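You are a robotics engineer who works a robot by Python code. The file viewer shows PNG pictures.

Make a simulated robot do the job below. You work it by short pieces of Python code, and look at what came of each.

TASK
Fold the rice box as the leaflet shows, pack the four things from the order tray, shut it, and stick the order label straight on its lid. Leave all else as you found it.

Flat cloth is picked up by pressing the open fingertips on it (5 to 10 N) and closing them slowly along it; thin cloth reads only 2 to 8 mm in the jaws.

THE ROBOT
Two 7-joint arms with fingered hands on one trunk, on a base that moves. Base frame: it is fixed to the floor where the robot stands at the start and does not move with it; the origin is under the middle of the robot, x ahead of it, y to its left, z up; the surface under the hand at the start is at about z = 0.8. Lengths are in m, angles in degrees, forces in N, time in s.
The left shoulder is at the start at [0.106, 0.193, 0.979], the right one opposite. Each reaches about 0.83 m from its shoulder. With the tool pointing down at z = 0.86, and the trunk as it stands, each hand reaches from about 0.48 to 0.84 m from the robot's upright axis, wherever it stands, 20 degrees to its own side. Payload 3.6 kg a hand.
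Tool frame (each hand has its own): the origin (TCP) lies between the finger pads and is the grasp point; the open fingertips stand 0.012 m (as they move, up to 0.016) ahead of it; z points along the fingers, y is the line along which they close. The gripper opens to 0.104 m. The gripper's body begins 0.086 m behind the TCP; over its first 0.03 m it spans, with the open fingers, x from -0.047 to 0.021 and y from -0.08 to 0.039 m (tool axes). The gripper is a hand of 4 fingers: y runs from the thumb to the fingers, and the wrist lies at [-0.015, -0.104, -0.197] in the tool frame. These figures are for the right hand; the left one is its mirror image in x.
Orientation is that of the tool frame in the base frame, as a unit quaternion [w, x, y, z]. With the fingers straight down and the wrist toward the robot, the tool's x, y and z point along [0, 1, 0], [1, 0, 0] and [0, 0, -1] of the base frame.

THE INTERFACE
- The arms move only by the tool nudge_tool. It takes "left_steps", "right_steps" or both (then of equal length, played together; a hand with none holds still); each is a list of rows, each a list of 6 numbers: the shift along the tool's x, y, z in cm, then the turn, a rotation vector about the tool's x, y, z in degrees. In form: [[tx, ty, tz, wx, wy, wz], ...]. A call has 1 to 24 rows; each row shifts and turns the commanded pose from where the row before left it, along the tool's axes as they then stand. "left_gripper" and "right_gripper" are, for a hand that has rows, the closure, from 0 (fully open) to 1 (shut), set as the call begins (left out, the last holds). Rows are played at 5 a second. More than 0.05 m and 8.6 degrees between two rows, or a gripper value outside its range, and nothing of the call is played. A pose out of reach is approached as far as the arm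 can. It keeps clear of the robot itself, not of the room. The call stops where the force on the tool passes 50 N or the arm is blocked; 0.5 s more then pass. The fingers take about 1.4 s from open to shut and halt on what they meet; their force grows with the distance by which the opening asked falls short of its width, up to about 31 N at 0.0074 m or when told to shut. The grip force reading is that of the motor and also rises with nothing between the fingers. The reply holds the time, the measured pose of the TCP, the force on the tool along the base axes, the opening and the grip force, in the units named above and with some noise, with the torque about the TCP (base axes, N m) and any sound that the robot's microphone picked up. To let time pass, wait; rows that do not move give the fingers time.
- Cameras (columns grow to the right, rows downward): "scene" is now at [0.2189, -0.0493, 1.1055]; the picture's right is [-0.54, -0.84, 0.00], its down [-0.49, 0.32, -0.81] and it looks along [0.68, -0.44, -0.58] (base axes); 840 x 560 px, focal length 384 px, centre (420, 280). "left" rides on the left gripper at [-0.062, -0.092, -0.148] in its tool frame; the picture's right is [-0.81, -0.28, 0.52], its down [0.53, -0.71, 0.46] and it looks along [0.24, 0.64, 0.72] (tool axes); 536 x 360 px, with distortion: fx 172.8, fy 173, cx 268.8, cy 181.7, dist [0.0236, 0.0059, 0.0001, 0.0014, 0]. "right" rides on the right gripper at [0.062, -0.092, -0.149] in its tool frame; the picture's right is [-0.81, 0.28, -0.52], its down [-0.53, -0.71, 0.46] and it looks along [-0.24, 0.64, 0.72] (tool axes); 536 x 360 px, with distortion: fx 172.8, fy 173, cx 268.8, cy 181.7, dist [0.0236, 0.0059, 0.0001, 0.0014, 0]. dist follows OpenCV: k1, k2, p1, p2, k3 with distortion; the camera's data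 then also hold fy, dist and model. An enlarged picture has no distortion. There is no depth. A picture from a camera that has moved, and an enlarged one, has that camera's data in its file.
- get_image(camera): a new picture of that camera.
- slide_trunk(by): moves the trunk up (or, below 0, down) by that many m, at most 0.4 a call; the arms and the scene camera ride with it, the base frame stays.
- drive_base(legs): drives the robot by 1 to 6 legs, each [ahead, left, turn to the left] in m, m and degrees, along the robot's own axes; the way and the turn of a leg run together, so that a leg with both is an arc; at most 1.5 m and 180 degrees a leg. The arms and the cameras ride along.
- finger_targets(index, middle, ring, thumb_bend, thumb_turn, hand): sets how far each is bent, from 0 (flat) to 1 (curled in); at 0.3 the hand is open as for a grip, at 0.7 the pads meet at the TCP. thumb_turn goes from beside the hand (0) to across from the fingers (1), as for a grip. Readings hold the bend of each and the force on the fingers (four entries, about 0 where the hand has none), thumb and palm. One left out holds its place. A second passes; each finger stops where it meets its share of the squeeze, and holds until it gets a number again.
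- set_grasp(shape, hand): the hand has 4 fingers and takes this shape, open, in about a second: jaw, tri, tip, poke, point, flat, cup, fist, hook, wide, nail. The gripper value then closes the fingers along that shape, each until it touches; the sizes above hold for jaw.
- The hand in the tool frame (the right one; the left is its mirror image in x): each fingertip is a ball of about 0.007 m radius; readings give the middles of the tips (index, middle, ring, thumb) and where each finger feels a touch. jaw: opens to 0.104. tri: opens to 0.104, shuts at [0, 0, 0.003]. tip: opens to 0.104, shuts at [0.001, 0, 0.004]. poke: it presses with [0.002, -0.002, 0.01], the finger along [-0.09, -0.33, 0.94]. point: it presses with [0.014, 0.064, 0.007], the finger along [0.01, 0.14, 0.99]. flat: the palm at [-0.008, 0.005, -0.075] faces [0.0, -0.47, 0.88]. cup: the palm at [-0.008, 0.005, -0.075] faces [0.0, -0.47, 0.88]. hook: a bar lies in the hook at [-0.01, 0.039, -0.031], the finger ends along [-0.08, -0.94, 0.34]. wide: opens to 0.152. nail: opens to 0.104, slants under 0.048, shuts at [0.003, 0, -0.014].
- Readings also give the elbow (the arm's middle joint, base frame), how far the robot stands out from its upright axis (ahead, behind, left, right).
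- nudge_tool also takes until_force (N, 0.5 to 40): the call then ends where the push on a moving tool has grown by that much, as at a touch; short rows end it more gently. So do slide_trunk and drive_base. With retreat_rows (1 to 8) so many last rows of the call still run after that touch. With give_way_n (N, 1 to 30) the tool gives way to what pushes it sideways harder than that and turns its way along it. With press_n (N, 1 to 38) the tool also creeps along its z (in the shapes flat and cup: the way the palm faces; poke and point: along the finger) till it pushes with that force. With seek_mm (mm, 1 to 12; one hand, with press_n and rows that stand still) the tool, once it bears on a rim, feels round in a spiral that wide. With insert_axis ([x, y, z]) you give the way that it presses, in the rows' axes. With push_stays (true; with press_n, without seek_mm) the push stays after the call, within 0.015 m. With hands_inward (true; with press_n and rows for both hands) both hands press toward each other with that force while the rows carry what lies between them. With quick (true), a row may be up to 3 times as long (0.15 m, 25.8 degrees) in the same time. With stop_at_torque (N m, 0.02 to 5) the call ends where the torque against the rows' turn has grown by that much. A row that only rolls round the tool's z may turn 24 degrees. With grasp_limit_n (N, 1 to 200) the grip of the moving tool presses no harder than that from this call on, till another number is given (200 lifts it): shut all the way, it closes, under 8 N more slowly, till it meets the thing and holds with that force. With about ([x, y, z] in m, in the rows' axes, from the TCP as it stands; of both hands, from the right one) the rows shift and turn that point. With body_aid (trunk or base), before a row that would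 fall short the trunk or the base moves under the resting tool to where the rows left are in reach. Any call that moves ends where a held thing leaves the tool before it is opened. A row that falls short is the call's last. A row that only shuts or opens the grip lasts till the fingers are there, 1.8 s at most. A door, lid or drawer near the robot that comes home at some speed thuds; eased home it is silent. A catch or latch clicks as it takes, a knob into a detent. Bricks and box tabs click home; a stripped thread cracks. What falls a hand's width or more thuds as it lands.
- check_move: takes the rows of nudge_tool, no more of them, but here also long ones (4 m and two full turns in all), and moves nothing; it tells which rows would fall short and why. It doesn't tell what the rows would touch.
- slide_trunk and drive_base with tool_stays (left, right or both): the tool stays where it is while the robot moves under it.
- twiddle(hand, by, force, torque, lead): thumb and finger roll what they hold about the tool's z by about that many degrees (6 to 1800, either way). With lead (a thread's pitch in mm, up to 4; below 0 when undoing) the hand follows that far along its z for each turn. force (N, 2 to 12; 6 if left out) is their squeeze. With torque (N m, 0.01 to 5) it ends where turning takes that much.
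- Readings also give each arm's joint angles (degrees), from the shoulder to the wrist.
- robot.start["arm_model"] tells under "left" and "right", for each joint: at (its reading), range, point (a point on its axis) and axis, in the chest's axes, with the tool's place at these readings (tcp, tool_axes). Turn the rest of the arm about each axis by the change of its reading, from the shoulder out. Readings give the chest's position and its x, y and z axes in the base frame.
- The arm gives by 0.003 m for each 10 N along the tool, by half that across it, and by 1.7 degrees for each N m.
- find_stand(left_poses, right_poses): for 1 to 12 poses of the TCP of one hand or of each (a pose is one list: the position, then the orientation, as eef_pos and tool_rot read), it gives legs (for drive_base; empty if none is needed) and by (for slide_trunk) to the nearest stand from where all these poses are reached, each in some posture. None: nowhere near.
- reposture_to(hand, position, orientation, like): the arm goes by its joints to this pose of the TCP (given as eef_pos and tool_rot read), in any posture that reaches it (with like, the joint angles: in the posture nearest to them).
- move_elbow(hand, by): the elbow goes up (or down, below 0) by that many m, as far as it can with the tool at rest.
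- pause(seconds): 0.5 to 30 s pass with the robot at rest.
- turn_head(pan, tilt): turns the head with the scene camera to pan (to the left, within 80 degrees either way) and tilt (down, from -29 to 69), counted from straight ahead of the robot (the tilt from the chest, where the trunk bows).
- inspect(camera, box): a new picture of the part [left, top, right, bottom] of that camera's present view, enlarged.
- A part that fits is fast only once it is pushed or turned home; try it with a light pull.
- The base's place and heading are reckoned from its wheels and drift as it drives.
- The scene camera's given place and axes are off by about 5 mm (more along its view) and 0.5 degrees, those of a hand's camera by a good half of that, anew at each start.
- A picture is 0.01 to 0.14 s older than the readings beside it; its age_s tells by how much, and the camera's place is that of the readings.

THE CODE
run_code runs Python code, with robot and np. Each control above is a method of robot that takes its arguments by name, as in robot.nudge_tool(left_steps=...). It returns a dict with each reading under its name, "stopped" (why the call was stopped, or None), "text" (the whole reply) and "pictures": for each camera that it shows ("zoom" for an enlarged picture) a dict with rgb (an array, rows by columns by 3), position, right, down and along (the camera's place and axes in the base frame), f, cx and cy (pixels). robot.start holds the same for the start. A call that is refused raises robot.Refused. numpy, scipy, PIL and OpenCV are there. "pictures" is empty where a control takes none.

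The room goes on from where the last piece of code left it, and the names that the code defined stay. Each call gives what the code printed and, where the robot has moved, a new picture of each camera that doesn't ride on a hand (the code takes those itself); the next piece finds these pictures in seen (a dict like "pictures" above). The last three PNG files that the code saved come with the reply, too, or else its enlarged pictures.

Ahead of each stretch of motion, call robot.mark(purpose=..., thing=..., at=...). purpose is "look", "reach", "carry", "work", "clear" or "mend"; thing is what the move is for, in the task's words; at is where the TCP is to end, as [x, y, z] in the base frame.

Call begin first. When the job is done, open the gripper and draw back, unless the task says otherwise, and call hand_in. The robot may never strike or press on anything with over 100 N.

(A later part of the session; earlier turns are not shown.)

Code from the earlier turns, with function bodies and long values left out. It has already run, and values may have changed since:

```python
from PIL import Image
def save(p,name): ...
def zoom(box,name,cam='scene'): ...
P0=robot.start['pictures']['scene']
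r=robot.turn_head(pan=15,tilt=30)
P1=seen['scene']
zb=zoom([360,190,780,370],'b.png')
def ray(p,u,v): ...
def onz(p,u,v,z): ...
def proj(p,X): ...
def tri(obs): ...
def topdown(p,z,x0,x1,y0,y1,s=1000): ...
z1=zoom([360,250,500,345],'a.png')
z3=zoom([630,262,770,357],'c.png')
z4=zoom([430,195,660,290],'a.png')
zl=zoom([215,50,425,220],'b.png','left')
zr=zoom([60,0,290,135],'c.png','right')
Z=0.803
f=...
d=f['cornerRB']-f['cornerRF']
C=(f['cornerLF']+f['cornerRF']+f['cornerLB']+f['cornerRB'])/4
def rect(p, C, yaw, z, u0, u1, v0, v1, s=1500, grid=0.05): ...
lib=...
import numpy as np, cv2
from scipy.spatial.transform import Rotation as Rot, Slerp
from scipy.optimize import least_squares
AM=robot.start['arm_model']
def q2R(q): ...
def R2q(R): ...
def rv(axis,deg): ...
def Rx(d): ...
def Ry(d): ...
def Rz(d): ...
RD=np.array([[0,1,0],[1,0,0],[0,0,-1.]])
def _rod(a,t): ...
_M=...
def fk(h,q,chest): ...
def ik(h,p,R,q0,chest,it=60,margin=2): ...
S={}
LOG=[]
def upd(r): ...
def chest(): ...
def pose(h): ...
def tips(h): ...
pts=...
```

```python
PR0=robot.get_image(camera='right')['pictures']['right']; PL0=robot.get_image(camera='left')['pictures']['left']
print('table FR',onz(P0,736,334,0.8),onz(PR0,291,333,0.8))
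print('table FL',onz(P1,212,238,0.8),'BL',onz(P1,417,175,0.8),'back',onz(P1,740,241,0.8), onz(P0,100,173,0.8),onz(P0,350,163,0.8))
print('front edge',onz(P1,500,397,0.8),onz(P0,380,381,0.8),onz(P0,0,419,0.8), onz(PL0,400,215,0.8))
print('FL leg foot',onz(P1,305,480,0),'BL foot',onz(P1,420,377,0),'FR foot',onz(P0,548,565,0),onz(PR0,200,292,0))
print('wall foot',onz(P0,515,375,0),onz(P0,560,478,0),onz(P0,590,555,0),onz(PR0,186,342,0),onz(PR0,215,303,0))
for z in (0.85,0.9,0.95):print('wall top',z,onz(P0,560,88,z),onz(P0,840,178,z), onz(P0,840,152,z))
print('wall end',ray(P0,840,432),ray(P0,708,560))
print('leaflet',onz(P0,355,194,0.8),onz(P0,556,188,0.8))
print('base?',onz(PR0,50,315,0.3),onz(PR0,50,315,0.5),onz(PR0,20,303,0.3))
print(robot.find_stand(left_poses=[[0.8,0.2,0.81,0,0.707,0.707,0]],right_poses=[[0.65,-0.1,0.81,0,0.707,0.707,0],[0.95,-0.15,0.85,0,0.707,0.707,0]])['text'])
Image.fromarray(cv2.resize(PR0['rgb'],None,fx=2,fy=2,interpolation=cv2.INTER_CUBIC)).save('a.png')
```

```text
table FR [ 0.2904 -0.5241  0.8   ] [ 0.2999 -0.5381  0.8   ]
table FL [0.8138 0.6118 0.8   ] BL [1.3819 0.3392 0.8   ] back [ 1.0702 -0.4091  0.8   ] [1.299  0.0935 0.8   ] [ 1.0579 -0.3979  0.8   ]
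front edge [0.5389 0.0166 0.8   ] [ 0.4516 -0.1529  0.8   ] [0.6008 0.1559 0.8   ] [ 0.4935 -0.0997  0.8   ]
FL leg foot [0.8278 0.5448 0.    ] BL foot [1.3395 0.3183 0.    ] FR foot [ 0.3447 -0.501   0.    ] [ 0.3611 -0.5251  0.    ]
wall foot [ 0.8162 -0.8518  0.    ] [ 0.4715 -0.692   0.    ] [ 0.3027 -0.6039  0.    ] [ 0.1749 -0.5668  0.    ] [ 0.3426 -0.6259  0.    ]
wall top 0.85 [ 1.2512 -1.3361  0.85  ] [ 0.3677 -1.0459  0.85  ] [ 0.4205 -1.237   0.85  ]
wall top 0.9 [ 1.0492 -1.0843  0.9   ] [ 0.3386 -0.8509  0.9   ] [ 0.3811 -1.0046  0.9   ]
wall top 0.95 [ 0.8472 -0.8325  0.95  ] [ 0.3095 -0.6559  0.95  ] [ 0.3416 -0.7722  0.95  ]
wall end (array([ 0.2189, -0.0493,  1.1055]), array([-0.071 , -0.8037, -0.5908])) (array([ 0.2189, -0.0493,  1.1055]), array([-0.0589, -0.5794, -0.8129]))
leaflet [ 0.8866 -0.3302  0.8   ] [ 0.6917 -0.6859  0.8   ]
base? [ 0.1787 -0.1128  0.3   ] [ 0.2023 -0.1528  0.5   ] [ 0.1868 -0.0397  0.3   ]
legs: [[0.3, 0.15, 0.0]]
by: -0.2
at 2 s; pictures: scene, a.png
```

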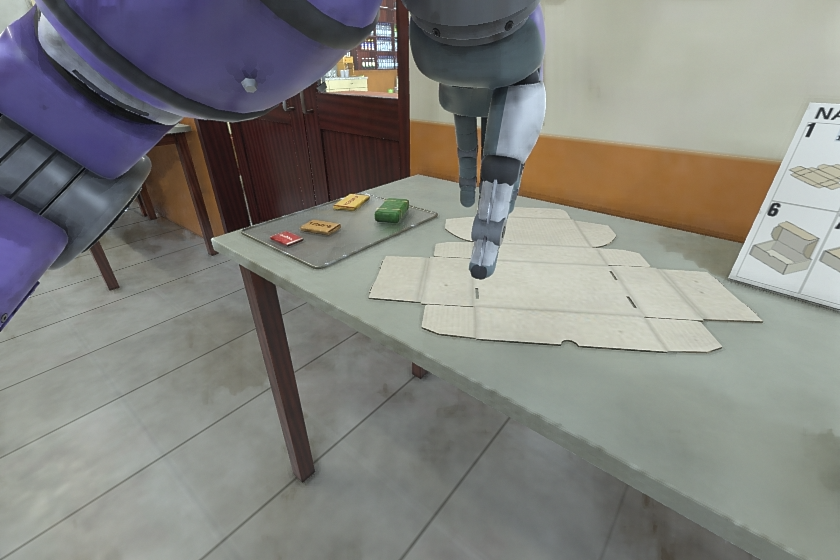

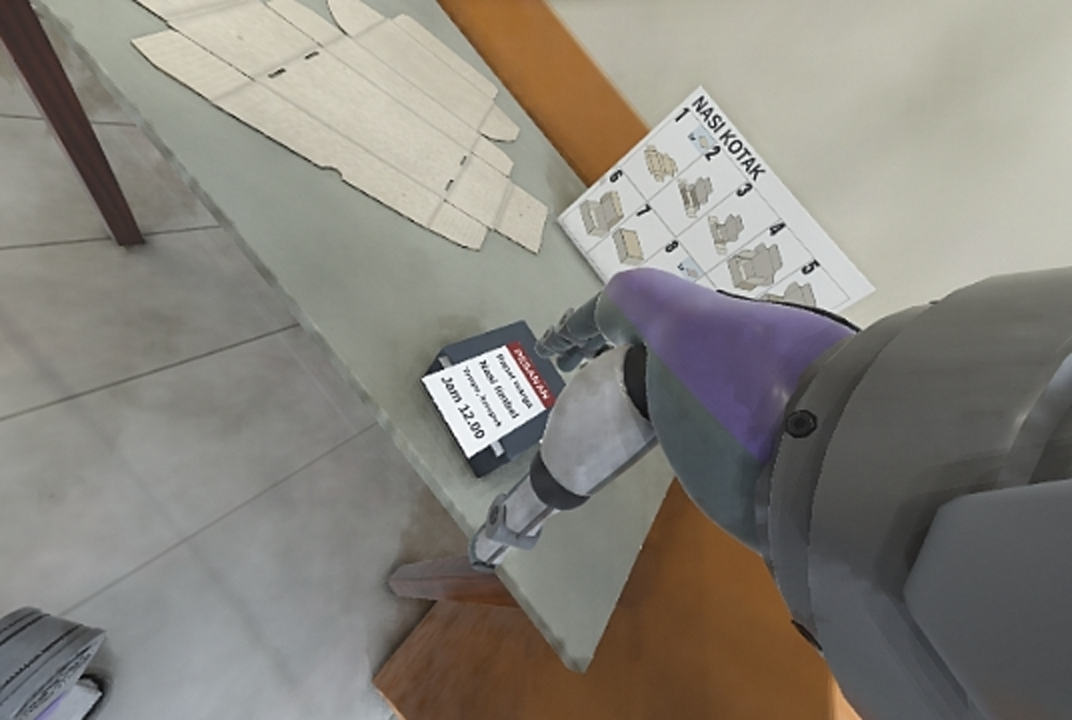

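```python
def leg_to(x,y,h):
    x0,y0,h0=S['robot x, y, heading']
    d=Rz(-h0)@np.array([x-x0,y-y0,0]); th=np.radians(h-h0)
    if abs(th)<1e-4: return [float(d[0]),float(d[1]),0.]
    A=np.array([[np.sin(th),-(1-np.cos(th))],[1-np.cos(th),np.sin(th)]])/th
    a=np.linalg.solve(A,d[:2]); return [float(a[0]),float(a[1]),float(h-h0)]
def brief(r,hands=('left','right')):
    upd(r); print('t',r.get('time'),'stopped:',r['stopped'])
    for h in hands:
        print(' ',h,np.array(r[h+'_eef_pos']),'F',r[h+'_ft_force'],'ff',r[h+'_finger forces'],'open',r[h+'_opening'],'q',np.round(r[h+'_joint angles']).astype(int))
    known=set(robot.start.keys())
    ex={k:v for k,v in r.items() if k not in known}
    if ex: print('  extra',ex)
    for l in r['text'].split('\n'):
        if ':' not in l or l.split(':')[0] not in r: print('  >>',l)
robot.mark(purpose='reach',thing='rice box blank',at=[0.68,0.04,1.16])
r=robot.slide_trunk(by=0.15); brief(r)
print(S['chest position'],S['chest axes'],S['stands out'],S['trunk travel left (down, up)'])
r=robot.drive_base(legs=[leg_to(0.215,0.213,-24.7)]); brief(r)
print(S['robot x, y, heading'])
r=robot.turn_head(pan=0,tilt=45); upd(r)
```

```text
t 3.9 stopped: None
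  left [0.4912 0.041  1.1662] F [0.1, -0.5, -0.8] ff [0.0, 0.0, 0.1, 0.0, 0.0, 0.1] open 0.1038 q [ 134   24  -58  104   72 -115   70]
  right [ 0.3683 -0.3443  1.1387] F [0.4, 0.1, -0.2] ff [0.1, 0.0, 0.0, 0.0, 0.1, 0.1] open 0.1037 q [ 52  92  27 125  98 -98  36]
[0.0614, 0.0006, 1.1327] [[0.854, 0.0001, -0.5203], [0.0, 1.0, 0.0001], [0.5203, -0.0001, 0.854]] [0.568, 0.272, 0.365, 0.571] [-0.357, 0.179]
t 7.1 stopped: None
  left [0.6772 0.0375 1.1651] F [-0.3, 0.0, -0.1] ff [0.0, 0.0, 0.0, 0.1, 0.1, 0.0] open 0.1038 q [ 134   24  -58  104   72 -115   70]
  right [ 0.4002 -0.2575  1.14  ] F [0.2, 0.1, -0.2] ff [0.0, 0.0, 0.1, 0.1, 0.0, 0.1] open 0.1037 q [ 52  92  27 125  98 -98  36]
[0.2141, 0.2146, -25.3]
at 8 s; pictures: scene
```

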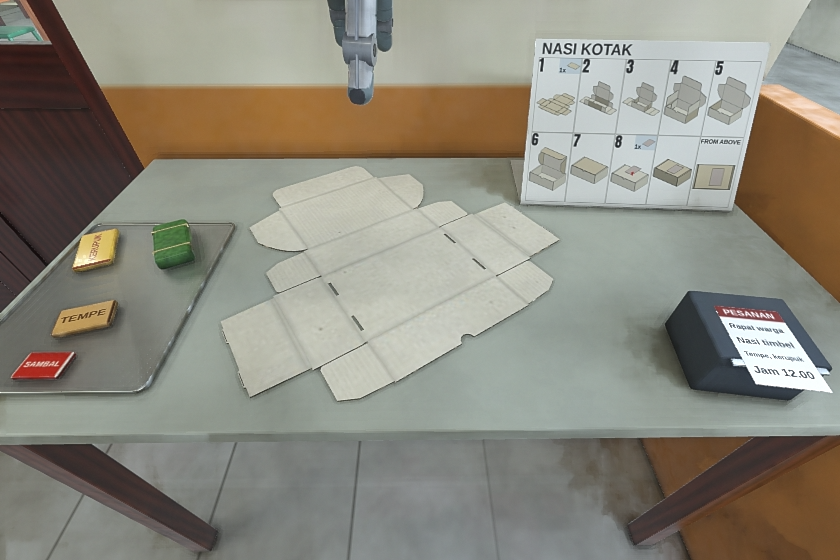

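```python
P2=seen['scene']
y1=zoom([210,255,435,405],'a.png')
y2=zoom([380,180,605,345],'b.png')
y3=zoom([235,150,460,300],'c.png')
PL2=robot.get_image(camera='left')['pictures']['left'];PR2=robot.get_image(camera='right')['pictures']['right']
S2=dict(S)
print(P2['position'],P2['along'])
```

```text
[0.3869 0.131  1.2388] [ 0.6379 -0.3029 -0.708 ]
at 8 s; pictures: a.png, b.png, c.png
```

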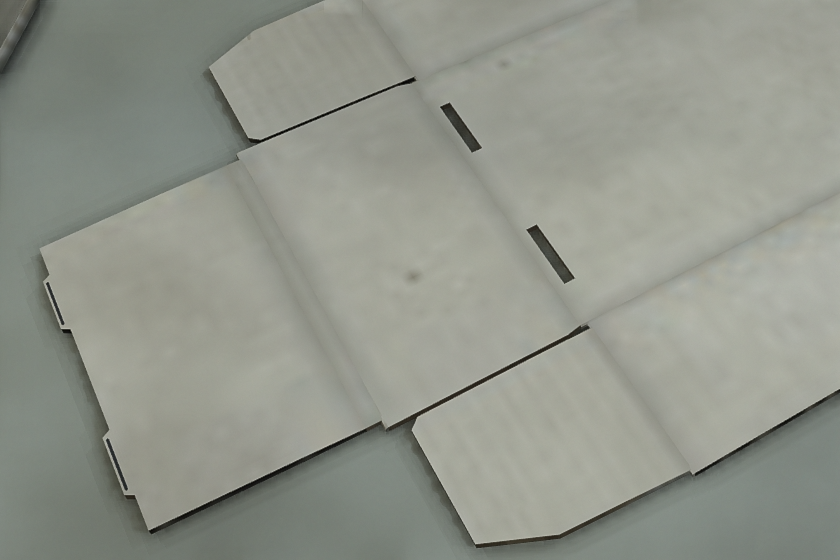

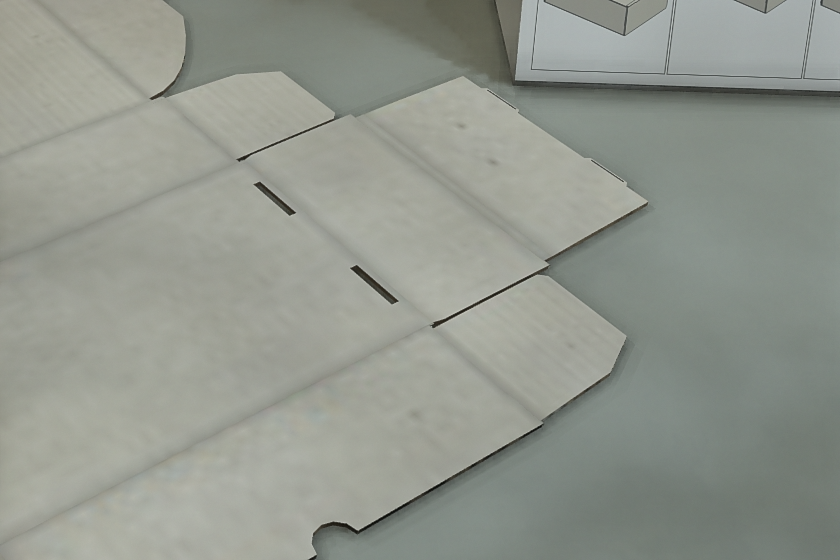

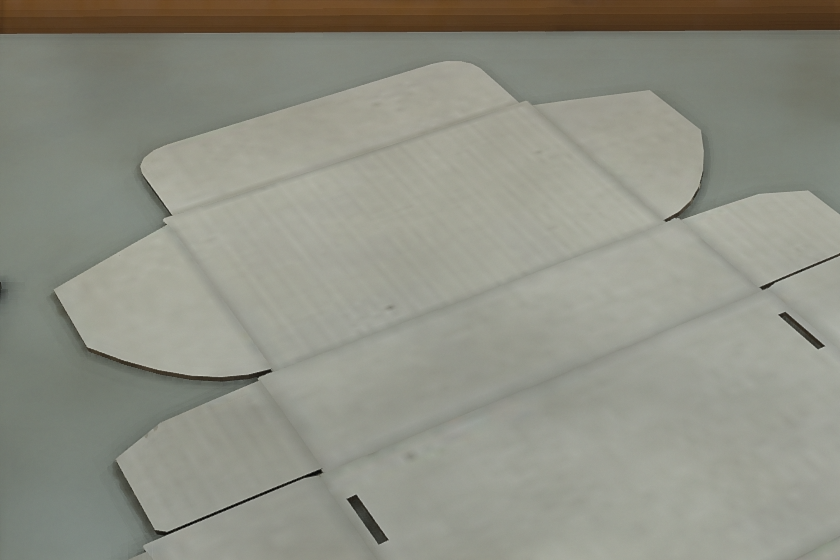

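```python
def corr(p,e,odo=None):
    Rm=np.array([p['right'],p['down'],p['along']],float).T
    U,_,Vt=np.linalg.svd(Rm); Rm=U@Vt
    pos=np.array(p['position'])+Rm@e[3:6]; Rn=Rm@Rot.from_rotvec(e[:3]).as_matrix()
    if odo is not None:
        c=np.array([0.2141,0.2146,0]); Rq=Rz(odo[2]); pos=Rq@(pos-c)+c+np.array([odo[0],odo[1],0]); Rn=Rq@Rn
    q=dict(p); q.update(position=pos,right=Rn[:,0],down=Rn[:,1],along=Rn[:,2]); return q
OB={ # name:(dimkey,su,sv,obs)
'cLF':('c',-1,1,[(y1,148.5,528),(z1,58,281)]),'cLB':('c',1,1,[(y1,39.5,247.5),(z1,160,37)]),
'cRF':('c',-1,-1,[(y2,648,203),(z3,792,350),(zl,449.5,41),(zr,484,295),(P0,384,217.5)]),
'cRB':('c',1,-1,[(y2,464,76),(z3,464,59),(zl,354,22),(zr,497,240)]),
'sLF':('s',-1,1,[(y1,551,253.5),(z4,172,466),(zl,174.5,251.5),(zr,180,90),(P0,121,301.5)]),
'sLB':('s',1,1,[(y1,461,127.5),(zl,151,220),(zr,219.5,68.5),(P0,110,274)]),
'sRF':('s',-1,-1,[(y2,374,284),(z4,736,498),(zl,313.5,132),(zr,378.5,214),(P0,290.5,240.5)]),
'sRB':('s',1,-1,[(y2,274,198),(z4,670,401),(zl,274,111.5),(zr,395.5,185),(P0,268,224)]),
'eLF':('e',-1,1,[(y1,475,544),(z1,370,453),(zl,159,338),(zr,23,63),(P0,51,378)]),
'eRF':('e',-1,-1,[(y2,627,335),(z3,553,501),(zl,434,113),(zr,415,290)]),
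'eLB':('e',1,1,[(y3,116,460),(z4,20,285)]),'eRB':('e',1,-1,[(y3,808,190),(z4,765,319),(zl,276,57),(zr,457,188)]),
'fL':('f',-1,1,[(y1,693,472),(z1,693,523)]),'fR':('f',-1,-1,[(y2,543,424),(z3,229,528)]),
'd1L':('d1',1,1,[(y3,54,290),(z4,58,195),(zl,82,179)]),'d2L':('d2',1,1,[(y3,86,347),(z4,55,228)]),
'd1R':('d1',1,-1,[(y3,650,90),(z4,652,217),(zl,223,46),(zr,463,149)]),'d2R':('d2',1,-1,[(y3,702,129),(z4,681,254),(zl,240,53),(zr,459,161)]),
'lL':('l',1,1,[(y3,163,220)]),'lR':('l',1,-1,[(y3,527,101),(z4,525,196)])}
keys=['c','s','e','f','d1','d2','l']; d0=[.072,.28,.041,.115,.137,.193,.154,.118,.275,.178,.22,.178,.305,.11]
def camof(p): return 1 if p is zl else 2 if p is zr else 0
def resid(x,show=False):
    E=x[:18].reshape(3,6); odo=x[18:21]; cx,cy,yaw,z=x[21:25]; D=dict(zip(keys,x[25:].reshape(-1,2))); out=[]
    for n,(k,su,sv,obs) in OB.items():
        X=np.array([cx,cy,z])+Rz(yaw)@np.array([su*D[k][0],sv*D[k][1],0])
        for p,u,v in obs:
            new=any(p is t for t in (y1,y2,y3))
            e=proj(corr(p,E[camof(p)],None if new else odo),X)-[u,v]
            if show and np.abs(e).max()>2: print(n,camof(p),new,e)
            out+=list(e/1.0)
    out+=list(E[0,:3]/0.0087)+list(E[0,3:]/np.array([.005,.005,.008]))
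    for i in(1,2): out+=list(E[i,:3]/0.005)+list(E[i,3:]/0.003)
    out+=[odo[0]/.008,odo[1]/.008,odo[2]/.7,(z-0.803)/0.01]
    return np.array(out)
x0=np.r_[np.zeros(21),0.8,-0.04,8.7,0.803,d0]
sol=least_squares(resid,x0,loss='soft_l1',x_scale='jac'); x=sol.x; resid(x,True)
cov=np.linalg.inv(sol.jac.T@sol.jac); sd=np.sqrt(np.diag(cov))
print('E',np.degrees(x[:18].reshape(3,6)[:,:3]),x[:18].reshape(3,6)[:,3:],sep='\n');print('odo',x[18:21],'pose',x[21:25],sd[21:25]);print(dict(zip(keys,x[25:].reshape(-1,2))),sd[25:27])
ECAM={'scene':x[:6],'left':x[6:12],'right':x[12:18]}
```

```text
E
[[ 0.3663 -0.3177 -0.3135]
 [ 0.0334 -0.1496  0.0678]
 [-0.0629 -0.      0.2438]]
[[-0.0016 -0.0026 -0.0122]
 [ 0.0018  0.0014  0.0041]
 [ 0.0039  0.0024 -0.0021]]
odo [ 0.0009 -0.0014 -0.3518] pose [ 0.8063 -0.0413  8.855   0.8036] [0.0015 0.0022 0.1767 0.0033]
{'c': array([0.0732, 0.2843]), 's': array([0.042 , 0.1169]), 'e': array([0.1392, 0.195 ]), 'f': array([0.1569, 0.1202]), 'd1': array([0.2809, 0.1813]), 'd2': array([0.2256, 0.1814]), 'l': array([0.3114, 0.1132])} [0.0003 0.0008]
at 8 s; pictures: none, as the robot has not moved
```

```python
def cc(p,cam='scene'): return corr(p,ECAM[cam])
C=np.array([x[21],x[22],x[24]]); YAW=x[23]
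Image.fromarray(rect(cc(y1),C,YAW,C[2],-0.17,0.10,0.05,0.30,4000,0.02)).save('a.png')
Image.fromarray(rect(cc(y3),C,YAW,C[2],0.05,0.40,-0.05,0.21,3000,0.02)).save('b.png')
```

```text
at 8 s; pictures: a.png, b.png
```

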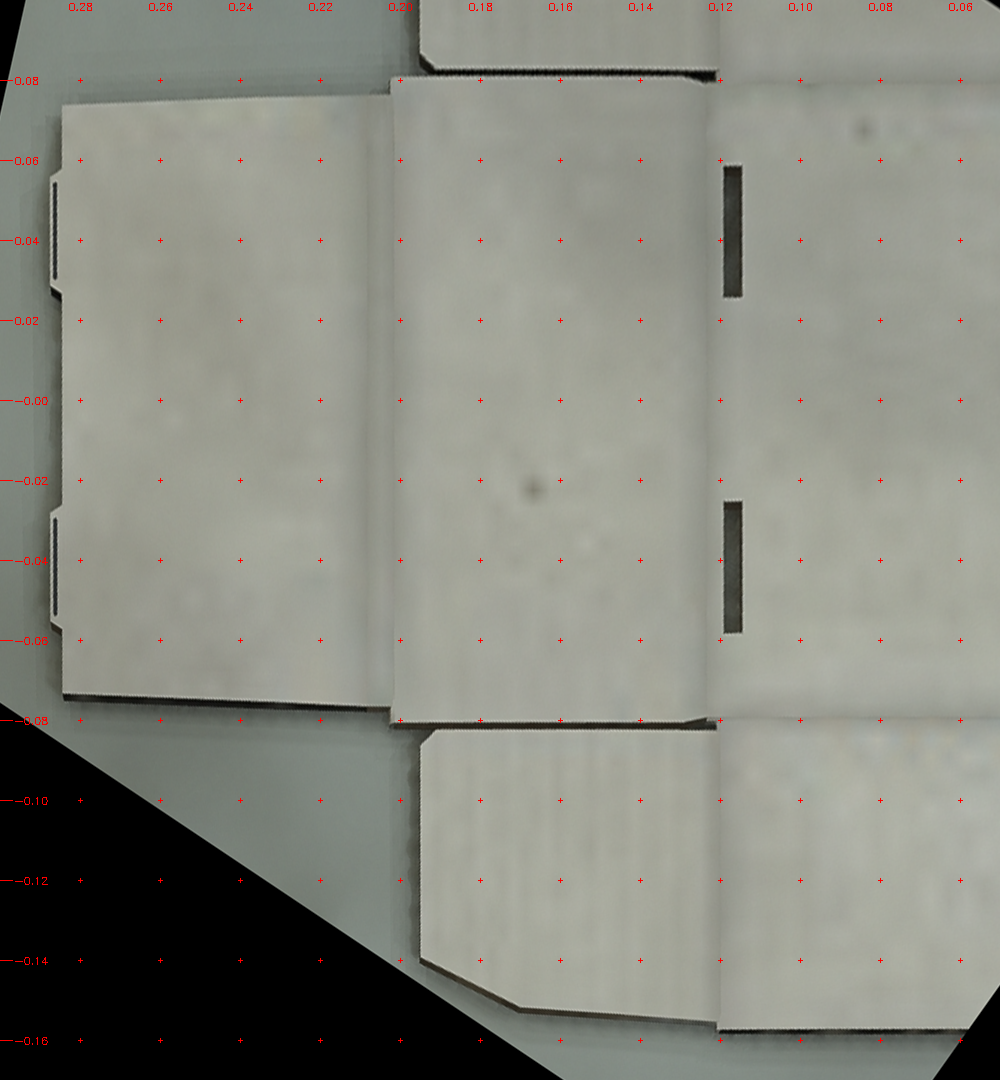

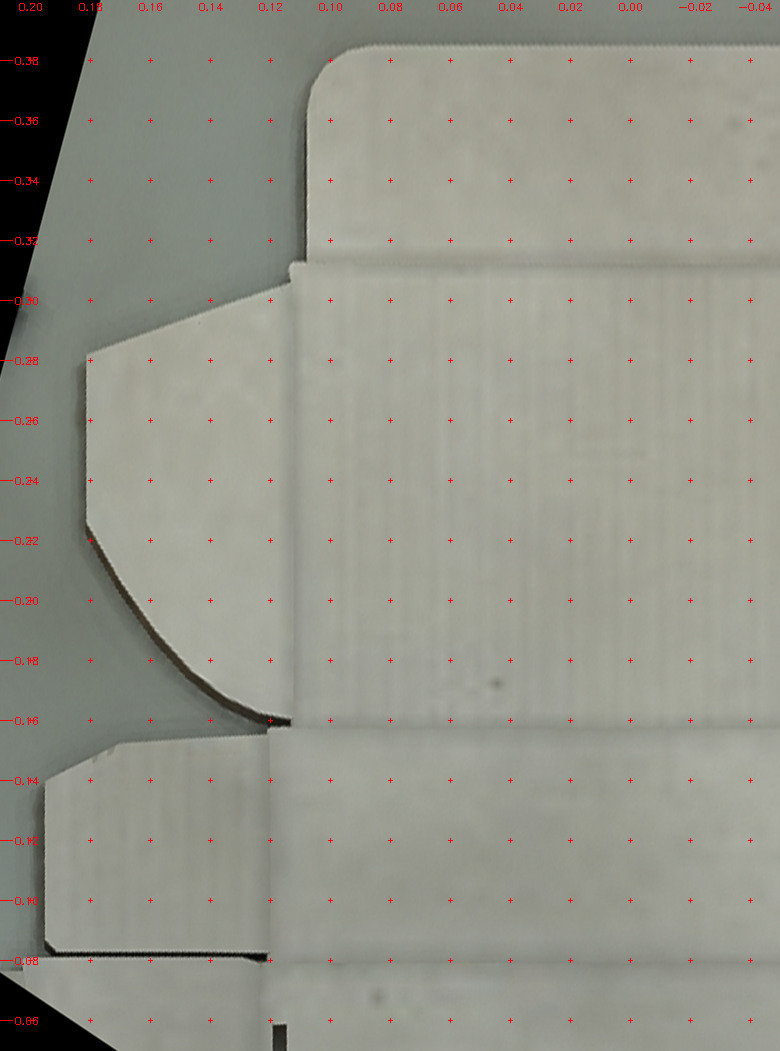

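```python
lib2=r'''
ZT=0.8006
BOX=dict(x=0.8063,y=-0.0413,yaw=8.86)
def B(u,v=None,w=None):
    p=np.array([u,v,w],float) if v is not None else np.asarray(u,float)
    return np.array([BOX['x'],BOX['y'],ZT])+p@Rz(BOX['yaw']).T
def toB(p): return (np.asarray(p,float)-np.array([BOX['x'],BOX['y'],ZT]))@Rz(BOX['yaw'])
def BR(R): return Rz(BOX['yaw'])@R
def W(x,y,z):
    a,b,h=S['robot x, y, heading']; return np.array([a,b,0])+Rz(h)@np.array([x,y,z])
def toW(p):
    a,b,h=S['robot x, y, heading']; return (np.asarray(p,float)-np.array([a,b,0]))@Rz(h)
def ori(yaw=0,pitch=0,roll=0):
    # box frame. yaw: heading of tool y; pitch>0: fingers point toward tool +y heading; roll>0: fingers point to the left of it
    return Rz(yaw)@Ry(-pitch)@Rx(roll)@RD
def ang(R1,R2): return np.degrees(np.linalg.norm(Rot.from_matrix(R1.T@R2).as_rotvec()))
def interp(a,b,t):
    return a[0]+(b[0]-a[0])*t, a[1]@Rot.from_rotvec(Rot.from_matrix(a[1].T@b[1]).as_rotvec()*t).as_matrix()
def torows(start,seq):
    rows=[];p,R=start
    for p2,R2 in seq:
        rows.append([float(v) for v in np.r_[100*R.T@(p2-p),np.degrees(Rot.from_matrix(R.T@R2).as_rotvec())]]); p,R=p2,R2
    return rows
def plan(left=None,right=None,step=0.04,astep=8.0,start=None):
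    # left/right: lists of base-frame poses of equal length (waypoints reached together)
    H={h:w for h,w in(('left',left),('right',right)) if w is not None}
    cur={h:(start[h] if start and h in start else pose(h)) for h in H}; st=dict(cur); seq={h:[] for h in H}
    n=max(len(w) for w in H.values())
    for i in range(n):
        tg={h:H[h][min(i,len(H[h])-1)] for h in H}
        s=step[i] if isinstance(step,(list,tuple)) else step
        k=max([1]+[int(np.ceil(max(np.linalg.norm(tg[h][0]-cur[h][0])/s,ang(tg[h][1],cur[h][1])/astep)-1e-6)) for h in H])
        for h in H:
            seq[h]+=[interp(cur[h],tg[h],(j+1)/k) for j in range(k)]; cur[h]=tg[h]
    return st,seq
def simik(h,seq,q0=None,verbose=True):
    q=np.array(S[h+'_joint angles'] if q0 is None else q0); worst=(0,0,0)
    for i,(p,R) in enumerate(seq):
        q,e,a,pts=ik(h,p,R,q,chest())
        if e+a*0.004>worst[0]+worst[1]*0.004: worst=(e,a,i)
    if verbose: print(h,'rows',len(seq),'worst',np.round(worst,4),'q',np.round(q).astype(int),'elbowW',toW(pts[3]))
    return q,worst
def check(left=None,right=None,**kw):
    st,seq=plan(left,right,**kw); a={}
    for h in seq:
        s=seq[h]; simik(h,s)
        if len(s)>24: s=[s[int(round(i))] for i in np.linspace(0,len(s)-1,24)]
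        a[h+'_steps']=torows(st[h],s)
    print(robot.check_move(**a)['text'])
def go(left=None,right=None,step=0.04,astep=8.0,hold=0,quiet=False,**kw):
    st,seq=plan(left,right,step,astep)
    rows={h:torows(st[h],seq[h])+[[0.]*6]*hold for h in seq}; n=len(next(iter(rows.values())))
    nch=int(np.ceil(n/24)); sz=int(np.ceil(n/nch))
    for i in range(0,n,sz):
        r=robot.nudge_tool(**{h+'_steps':rows[h][i:i+sz] for h in rows},**kw); upd(r); LOG.append(r)
        if r['stopped']: break
    if not quiet: rep(r,list(seq),{h:seq[h][-1] for h in seq})
    return r
KNOWN=set(robot.start.keys())
def rep(r,hands=('left','right'),tg=None):
    upd(r); print('t',r.get('time'),'stopped:',r['stopped'])
    for h in hands:
        p,R=pose(h); e='' if not tg else 'err %.4f %.1f'%(np.linalg.norm(p-tg[h][0]),ang(R,tg[h][1]))
        print(' ',h,'B',toB(p),e,'F',np.round(np.array(r[h+'_ft_force'])@Rz(BOX['yaw']),1),'ff',r[h+'_finger forces'],'open',r[h+'_opening'],'q',np.round(r[h+'_joint angles']).astype(int))
    ex={k:v for k,v in r.items() if k not in KNOWN}
    if ex: print('  extra',ex)
    for l in r['text'].split('\n'):
        if l.split(':')[0] not in r: print('  >>',l)
def at(pt,R,loc):
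    # pose (base frame) such that the tool-frame point loc lies at box-frame point pt, R given in the box frame
    return (B(np.asarray(pt,float)-R@np.asarray(loc,float)),BR(R))
def mk(purpose,thing,p): robot.mark(purpose=purpose,thing=thing,at=[float(v) for v in (p[0] if isinstance(p,tuple) else p)])
def snap(cam,name=None,scale=1):
    p=robot.get_image(camera=cam)['pictures'][cam]
    if name: Image.fromarray(cv2.resize(p['rgb'],None,fx=scale,fy=scale,interpolation=cv2.INTER_CUBIC)).save(name)
    return p
def zat(pt,half,name,cam='scene',p=None):
    p=p or snap(cam); u,v=proj(cc(p,cam),pt); Hh,Ww=p['rgb'].shape[:2]
    hw=half; hh=half*Hh/Ww; u=np.clip(u,hw,Ww-hw); v=np.clip(v,hh,Hh-hh)
    return zoom([float(u-hw),float(v-hh),float(u+hw),float(v+hh)],name,cam)
'''
open('lib2.py','w').write(lib2); exec(lib2)
print(toW(B(0,0,0)),toB(pose('left')[0]),toB(pose('right')[0]))
POKE=np.array([0.002,-0.002,0.01])
Lh=at([0.0,0.08,0.05],ori(-60,10),POKE*[-1,1,1])
Rh=at([-0.17,-0.04,0.06],ori(0),[0,-0.03,0])
check([Lh],[Rh])
```

```text
[0.6447 0.0215 0.8006] [-0.1155  0.0975  0.3646] [-0.4347 -0.1512  0.3393]
left rows 11 worst [ 0.  0. 10.] q [ 95  44 -71 105  45 -55  39] elbowW [0.3036 0.3885 1.0222]
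right rows 11 worst [ 0.      0.0001 10.    ] q [-34 145  44 108  65 -26  56] elbowW [ 0.33   -0.3571  1.2159]
every row is in reach
left fingertips at the last pose, as now bent (base frame): [[0.827, -0.01, 0.87], [0.841, 0.0, 0.869], [0.855, 0.01, 0.873], [0.76, 0.084, 0.85]]
right fingertips at the last pose, as now bent (base frame): [[0.73, -0.087, 0.857], [0.734, -0.104, 0.856], [0.736, -0.121, 0.86], [0.616, -0.111, 0.858]]
at 8 s; pictures: scene
```

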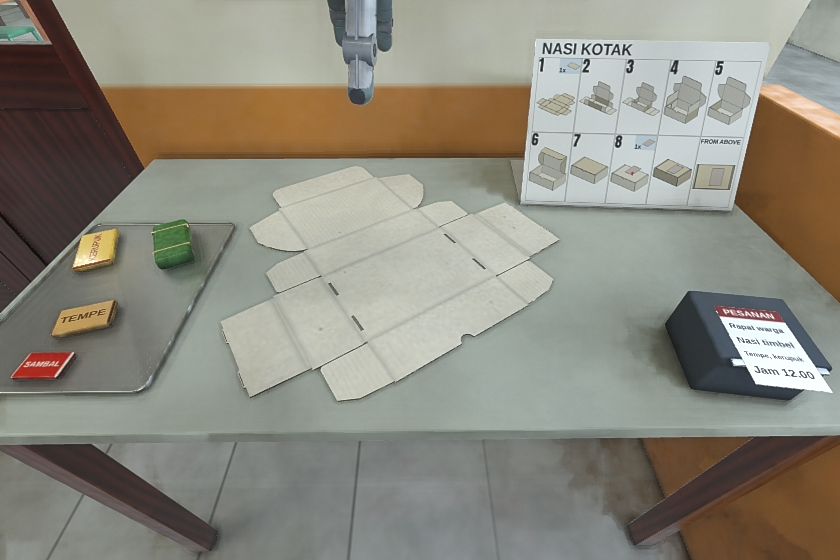

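```python
mk('reach','rice box front wall',Rh)
r=robot.set_grasp(shape='poke',hand='left'); upd(r)
r=robot.set_grasp(shape='nail',hand='right'); upd(r); print(S['right_fingertips'],S['right_bend'],S['left_fingertips'],S['left_bend'])
r=go([Lh],[Rh],right_gripper=0.62)
print(S['right_fingertips'],S['right_bend'],S['left_fingertips'],S['left_bend'],toW(S['left_elbow']),toW(S['right_elbow']))
zat(pose('right')[0]+[0,0,0.02],90,'a.png'); zat(pose('right')[0],70,'b.png','right'); snap('left','c.png',1.6)
```

```text
[[0.0001, 0.0582, 0.0016], [-0.0095, -0.0042, -0.0461], [-0.0246, -0.0053, -0.0525], [0.0003, -0.0591, 0.0017]] [0.31, 0.92, 0.93, 0.3, 0.97] [[-0.0021, 0.0001, 0.0024], [0.0092, -0.0042, -0.0472], [0.0252, -0.0073, -0.0548], [-0.0066, -0.0027, -0.0413]] [0.71, 0.93, 0.95, 1.0, 1.0]
t 13.5 stopped: None
  left B [0.0019 0.0824 0.0642] err 0.0043 0.4 F [ 0.3 -0.6  0.1] ff [0.0, 0.1, 0.0, 0.1, 0.0, 0.0] open 0.0002 q [100  46 -76 106  46 -54  42]
  right B [-0.1404 -0.0416  0.06  ] err 0.0016 0.3 F [ 1.   0.  -0.2] ff [0.0, 0.0, 0.0, 0.0, 0.0, 0.0] open 0.0404 q [-40 140  54 108  67 -34  48]
  extra {"left joints allow a turn about the tool's z of": [170.0, -150.0], "right joints allow a turn about the tool's z of": [50.0, -10.0]}
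[[0.0013, 0.0271, -0.0143], [-0.0083, -0.003, -0.0471], [-0.0244, -0.0073, -0.0552], [0.0019, -0.0279, -0.0156]] [0.65, 0.93, 0.95, 0.43, 1.0] [[-0.0021, 0.0001, 0.0024], [0.0092, -0.0042, -0.0472], [0.0252, -0.0073, -0.0548], [-0.0066, -0.0027, -0.0413]] [0.71, 0.93, 0.95, 1.0, 1.0] [0.3091 0.3909 1.0357] [ 0.3248 -0.3771  1.1843]
at 14 s; pictures: scene, a.png, b.png, c.png
```

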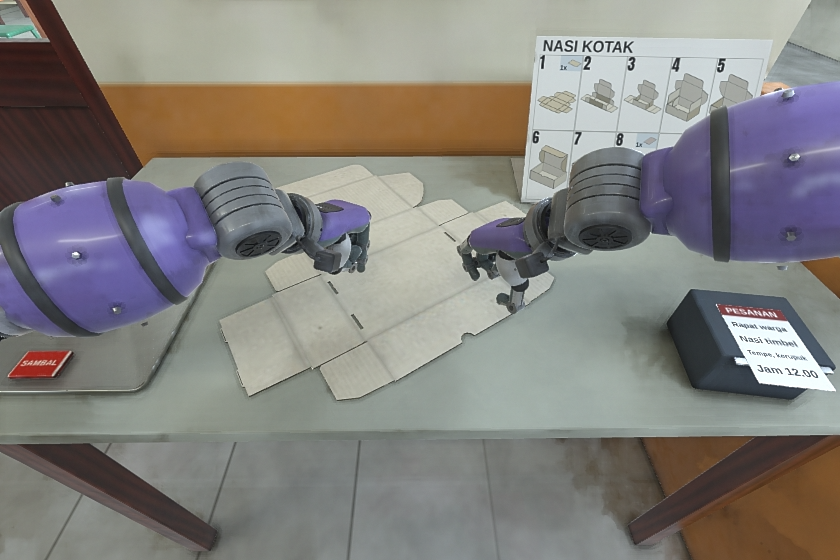

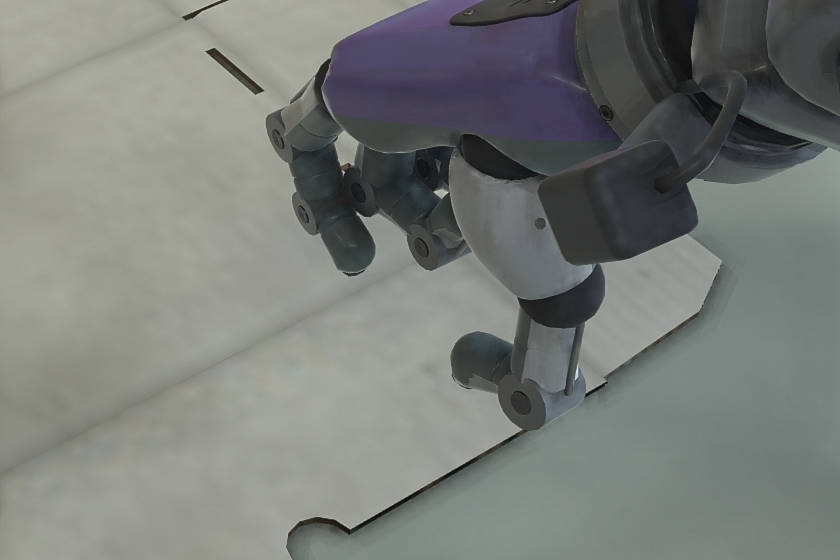

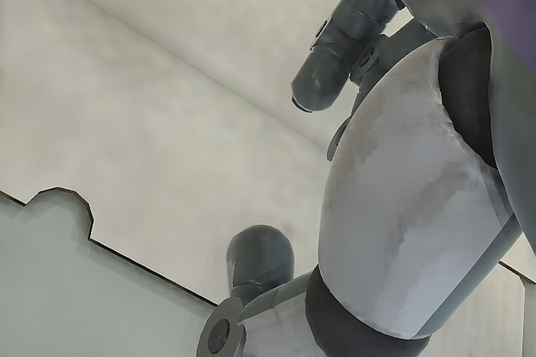

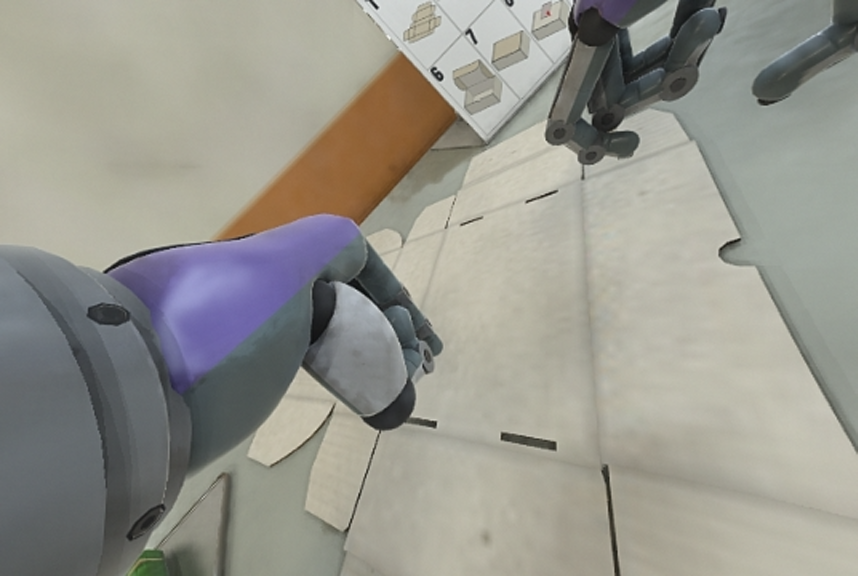

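```python
zn=zoom([455,20,530,70],'a.png','left'); zoom([335,60,410,110],'b.png','left')
zat(tips('right')[3],35,'c.png')
p,R=pose('right')
qn=np.array(S['right_joint angles'])
for q0 in ([100,46,-76,106,46,-54,42],[100,46,76,106,46,-54,42],[90,40,-70,106,-46,-54,42]):
    q,e,a,pts=ik('right',p,R,q0,chest()); print(np.round(q),e,a,toW(pts[3]))
q,e,a,pts=ik('right',p,R,[100,46,-76,106,46,-54,42],chest())
for t in np.linspace(0,1,9):
    P,RR,pts,_=fk('right',qn+(q-qn)*t,chest()); print(t,toW(P),toW(pts[3]),toW(pts[5]),round(ang(R,RR)))
```

```text
[104.  46. -79. 108.  60. -60.  31.] 2.350524449265576e-09 9.211917366353022e-07 [ 0.3082 -0.3999  1.053 ]
[  62.   -9.    1.  108.   11. -106.  -27.] 7.473336991461368e-07 8.143212911219919e-05 [ 0.259  -0.1459  0.8653]
[ 93.  43. -64. 108.  56. -68.  26.] 5.7303823664718e-05 0.002654426341302087 [ 0.3008 -0.3895  1.0096]
0.0 [ 0.551  -0.0927  0.8585] [ 0.3258 -0.379   1.1806] [ 0.4738 -0.1636  1.056 ] 0
0.125 [ 0.5805 -0.2618  0.9044] [ 0.2593 -0.4303  1.2213] [ 0.4713 -0.2755  1.0991] 19
0.25 [ 0.5564 -0.3932  0.9308] [ 0.1872 -0.4706  1.222 ] [ 0.4392 -0.371   1.1201] 33
0.375 [ 0.5149 -0.4625  0.9155] [ 0.1308 -0.4968  1.186 ] [ 0.4016 -0.4328  1.1061] 42
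0.5 [ 0.4925 -0.461   0.871 ] [ 0.107  -0.5073  1.1272] [ 0.3843 -0.4499  1.0665] 45
0.625 [ 0.5013 -0.3974  0.8294] [ 0.1227 -0.5015  1.0667] [ 0.3978 -0.4205  1.0264] 41
0.75 [ 0.5271 -0.2946  0.8154] [ 0.1726 -0.4802  1.0258] [ 0.4318 -0.3522  1.0095] 32
0.875 [ 0.547  -0.1829  0.831 ] [ 0.2413 -0.4454  1.0197] [ 0.4636 -0.2599  1.0238] 18
1.0 [ 0.5518 -0.0918  0.8606] [ 0.3082 -0.3999  1.053 ] [ 0.4744 -0.1628  1.0581] 0
at 14 s; pictures: a.png, b.png, c.png
```

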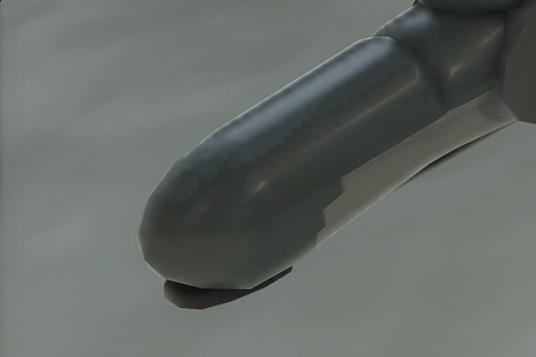

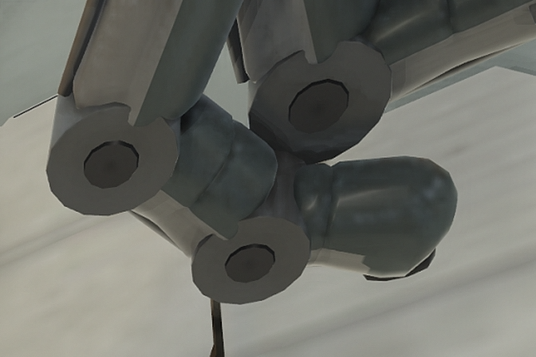

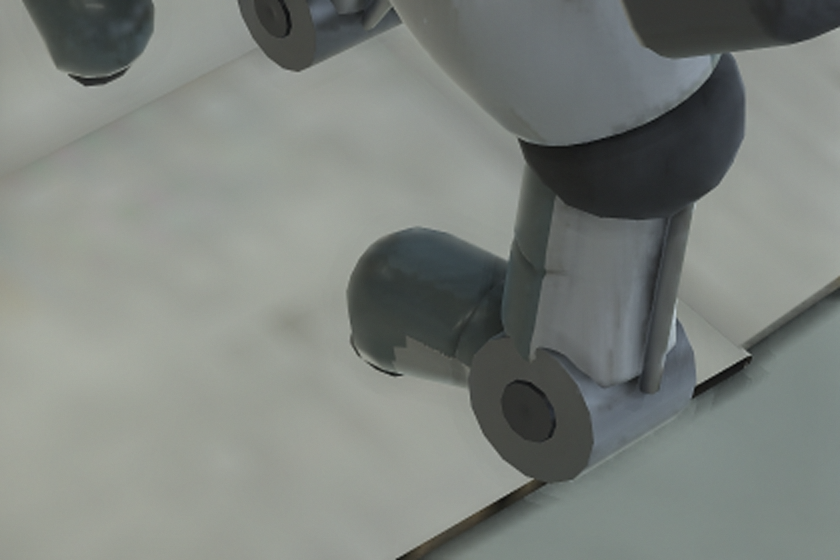

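```python
p,R=pose('right')
for mid in ([0.47,-0.30,1.0],[0.44,-0.36,1.0],[0.45,-0.22,1.0]):
    pm=(W(*mid),R)
    st,seq=plan(right=[pm]); qm,_=simik('right',seq['right'])
    tg=(p+[0,0,0.07],R)
    q,e,a,pts=ik('right',tg[0],R,[100,46,-76,106,46,-54,42],chest())
    for t in np.linspace(0,1,7):
        P,RR,pts,_=fk('right',qm+(q-qm)*t,chest()); print('  ',round(t,2),toW(P),toW(pts[3]),round(ang(R,RR)))
print('printer',toW(onz(cc(P2),687,291,0.86)),toW(onz(cc(P2),690,388,0.80)),'leaflet',toW(onz(cc(P2),520,205,0.80)),toW(onz(cc(P2),732,211,0.80)))
```

```text
right rows 7 worst [0. 0. 0.] q [ -9  98  52 116 102 -60  -2] elbowW [ 0.1368 -0.5008  1.1574]
   0.0 [ 0.47 -0.3   1.  ] [ 0.1368 -0.5008  1.1574] 0
   0.17 [ 0.4649 -0.3458  0.9757] [ 0.1066 -0.5075  1.1207] 13
   0.33 [ 0.4705 -0.3437  0.9416] [ 0.107  -0.5042  1.0724] 21
   0.5 [ 0.4914 -0.2969  0.9148] [ 0.1397 -0.4905  1.0314] 24
   0.67 [ 0.5172 -0.2223  0.907 ] [ 0.1963 -0.4674  1.0146] 22
   0.83 [ 0.5368 -0.1453  0.9152] [ 0.2607 -0.4364  1.0319] 14
   1.0 [ 0.5518 -0.0918  0.9306] [ 0.3146 -0.4001  1.0836] 0
right rows 9 worst [0. 0. 0.] q [ -5  87  54 114 102 -71 -12] elbowW [ 0.0966 -0.5082  1.1129]
   0.0 [ 0.44 -0.36  1.  ] [ 0.0966 -0.5082  1.1129] 0
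   0.17 [ 0.4443 -0.368   0.9652] [ 0.0907 -0.5054  1.0737] 11
   0.33 [ 0.4627 -0.3391  0.9322] [ 0.1104 -0.4957  1.0339] 18
   0.5 [ 0.4906 -0.2797  0.9128] [ 0.1532 -0.4792  1.0072] 21
   0.67 [ 0.5174 -0.2051  0.9106] [ 0.2102 -0.4567  1.0042] 19
   0.83 [ 0.5363 -0.1357  0.9189] [ 0.2685 -0.4297  1.0302] 12
   1.0 [ 0.5518 -0.0918  0.9306] [ 0.3146 -0.4001  1.0836] 0
right rows 6 worst [0. 0. 0.] q [-10 106  53 128  95 -55  18] elbowW [ 0.1624 -0.4898  1.1856]
   0.0 [ 0.45 -0.22  1.  ] [ 0.1624 -0.4898  1.1856] 0
   0.17 [ 0.4594 -0.2915  0.9904] [ 0.1185 -0.5044  1.1513] 14
   0.33 [ 0.4673 -0.3151  0.9631] [ 0.1071 -0.5069  1.0986] 23
   0.5 [ 0.4869 -0.287   0.9338] [ 0.133  -0.4964  1.049 ] 27
   0.67 [ 0.513  -0.2214  0.9187] [ 0.1885 -0.4736  1.0232] 24
   0.83 [ 0.5345 -0.1459  0.92  ] [ 0.2561 -0.4406  1.0342] 15
   1.0 [ 0.5518 -0.0918  0.9306] [ 0.3146 -0.4001  1.0836] 0
printer [ 0.5586 -0.3717  0.86  ] [ 0.4423 -0.3482  0.8   ] leaflet [ 0.8607 -0.2032  0.8   ] [ 0.8417 -0.6296  0.8   ]
at 14 s; pictures: none, as the robot has not moved
```

```python
p,R=pose('right')
tg=at([-0.185,-0.04,0.10],ori(0),[0,-0.028,-0.015])
mk('mend','right arm posture',tg)
r=go(right=[(W(0.46,-0.24,1.0),R)],step=0.048)
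q,e,a,pts=ik('right',tg[0],tg[1],[95,43,-66,108,56,-66,28],chest()); print(np.round(q))
try:
    r=robot.reposture_to(hand='right',position=[float(v) for v in tg[0]],orientation=R2q(tg[1]),like=[float(v) for v in q]); rep(r)
except robot.Refused as e: print('refused',e)
print(toW(S['right_elbow']))
```

```text
t 15.0 stopped: None
  right B [-0.2989 -0.112   0.1985] err 0.0013 0.5 F [-0.8  0.3 -1.2] ff [0.1, 0.1, 0.0, 0.1, 0.0, 0.0] open 0.0404 q [ -9 104  50 124  96 -55  13]
  extra {"right joints allow a turn about the tool's z of": [150.0, -180.0]}
[ 96.  46. -65. 113.  60. -69.  28.]
t 18.7 stopped: None
  left B [0.002  0.0821 0.0632]  F [ 0.6  0.6 -0.3] ff [0.1, 0.0, 0.0, 0.1, 0.0, 0.1] open 0.0002 q [100  46 -77 106  46 -53  42]
  right B [-0.1572 -0.0401  0.0854]  F [-0.5  0.4  0.7] ff [0.0, 0.1, 0.0, 0.0, 0.1, 0.1] open 0.0404 q [ 94  46 -62 113  59 -70  27]
[ 0.2944 -0.4003  1.0206]
at 19 s; pictures: scene
```

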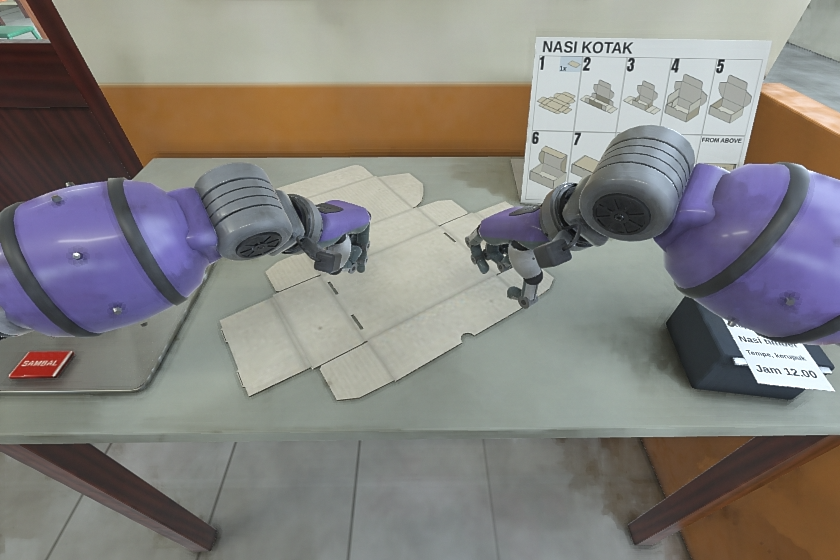

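```python
r0=LOG[0]; p0=np.array(r0['right_eef_pos']); R0=q2R(r0['right_tool_rot'])
def ontool(p,u,v,xt,P,R):
    o,d=ray(p,u,v); o=R.T@(o-P); d=R.T@d; return o+d*(xt-o[0])/d[0]
z_=cc(zn,'left')
for n,(u,v) in dict(ball=(212,218),axis=(410,95),nailtip=(165,290),naillow=(195,308),nailback=(292,268),front=(139,235),top=(270,100),bot=(350,218)).items(): print(n,ontool(z_,u,v,0.002,p0,R0))
print(r0['right_fingertips'])
o,d=ray(z_,212,218); print(R0.T@d)
zi=snap('left'); zoom([330,0,480,100],'a.png','left')
zat(pose('right')[0]+[0,0,0.03],60,'b.png')
```

```text
ball [ 0.002  -0.0256 -0.0141]
axis [ 0.002  -0.0387 -0.019 ]
nailtip [ 0.002  -0.0225 -0.0076]
naillow [ 0.002  -0.0251 -0.004 ]
nailback [ 0.002  -0.0324 -0.0046]
front [ 0.002  -0.02   -0.0154]
top [ 0.002  -0.0288 -0.0244]
bot [ 0.002  -0.0361 -0.008 ]
[[0.0013, 0.0271, -0.0143], [-0.0083, -0.003, -0.0471], [-0.0244, -0.0073, -0.0552], [0.0019, -0.0279, -0.0156]]
[-0.8302 -0.2475  0.4995]
at 19 s; pictures: a.png, b.png
```

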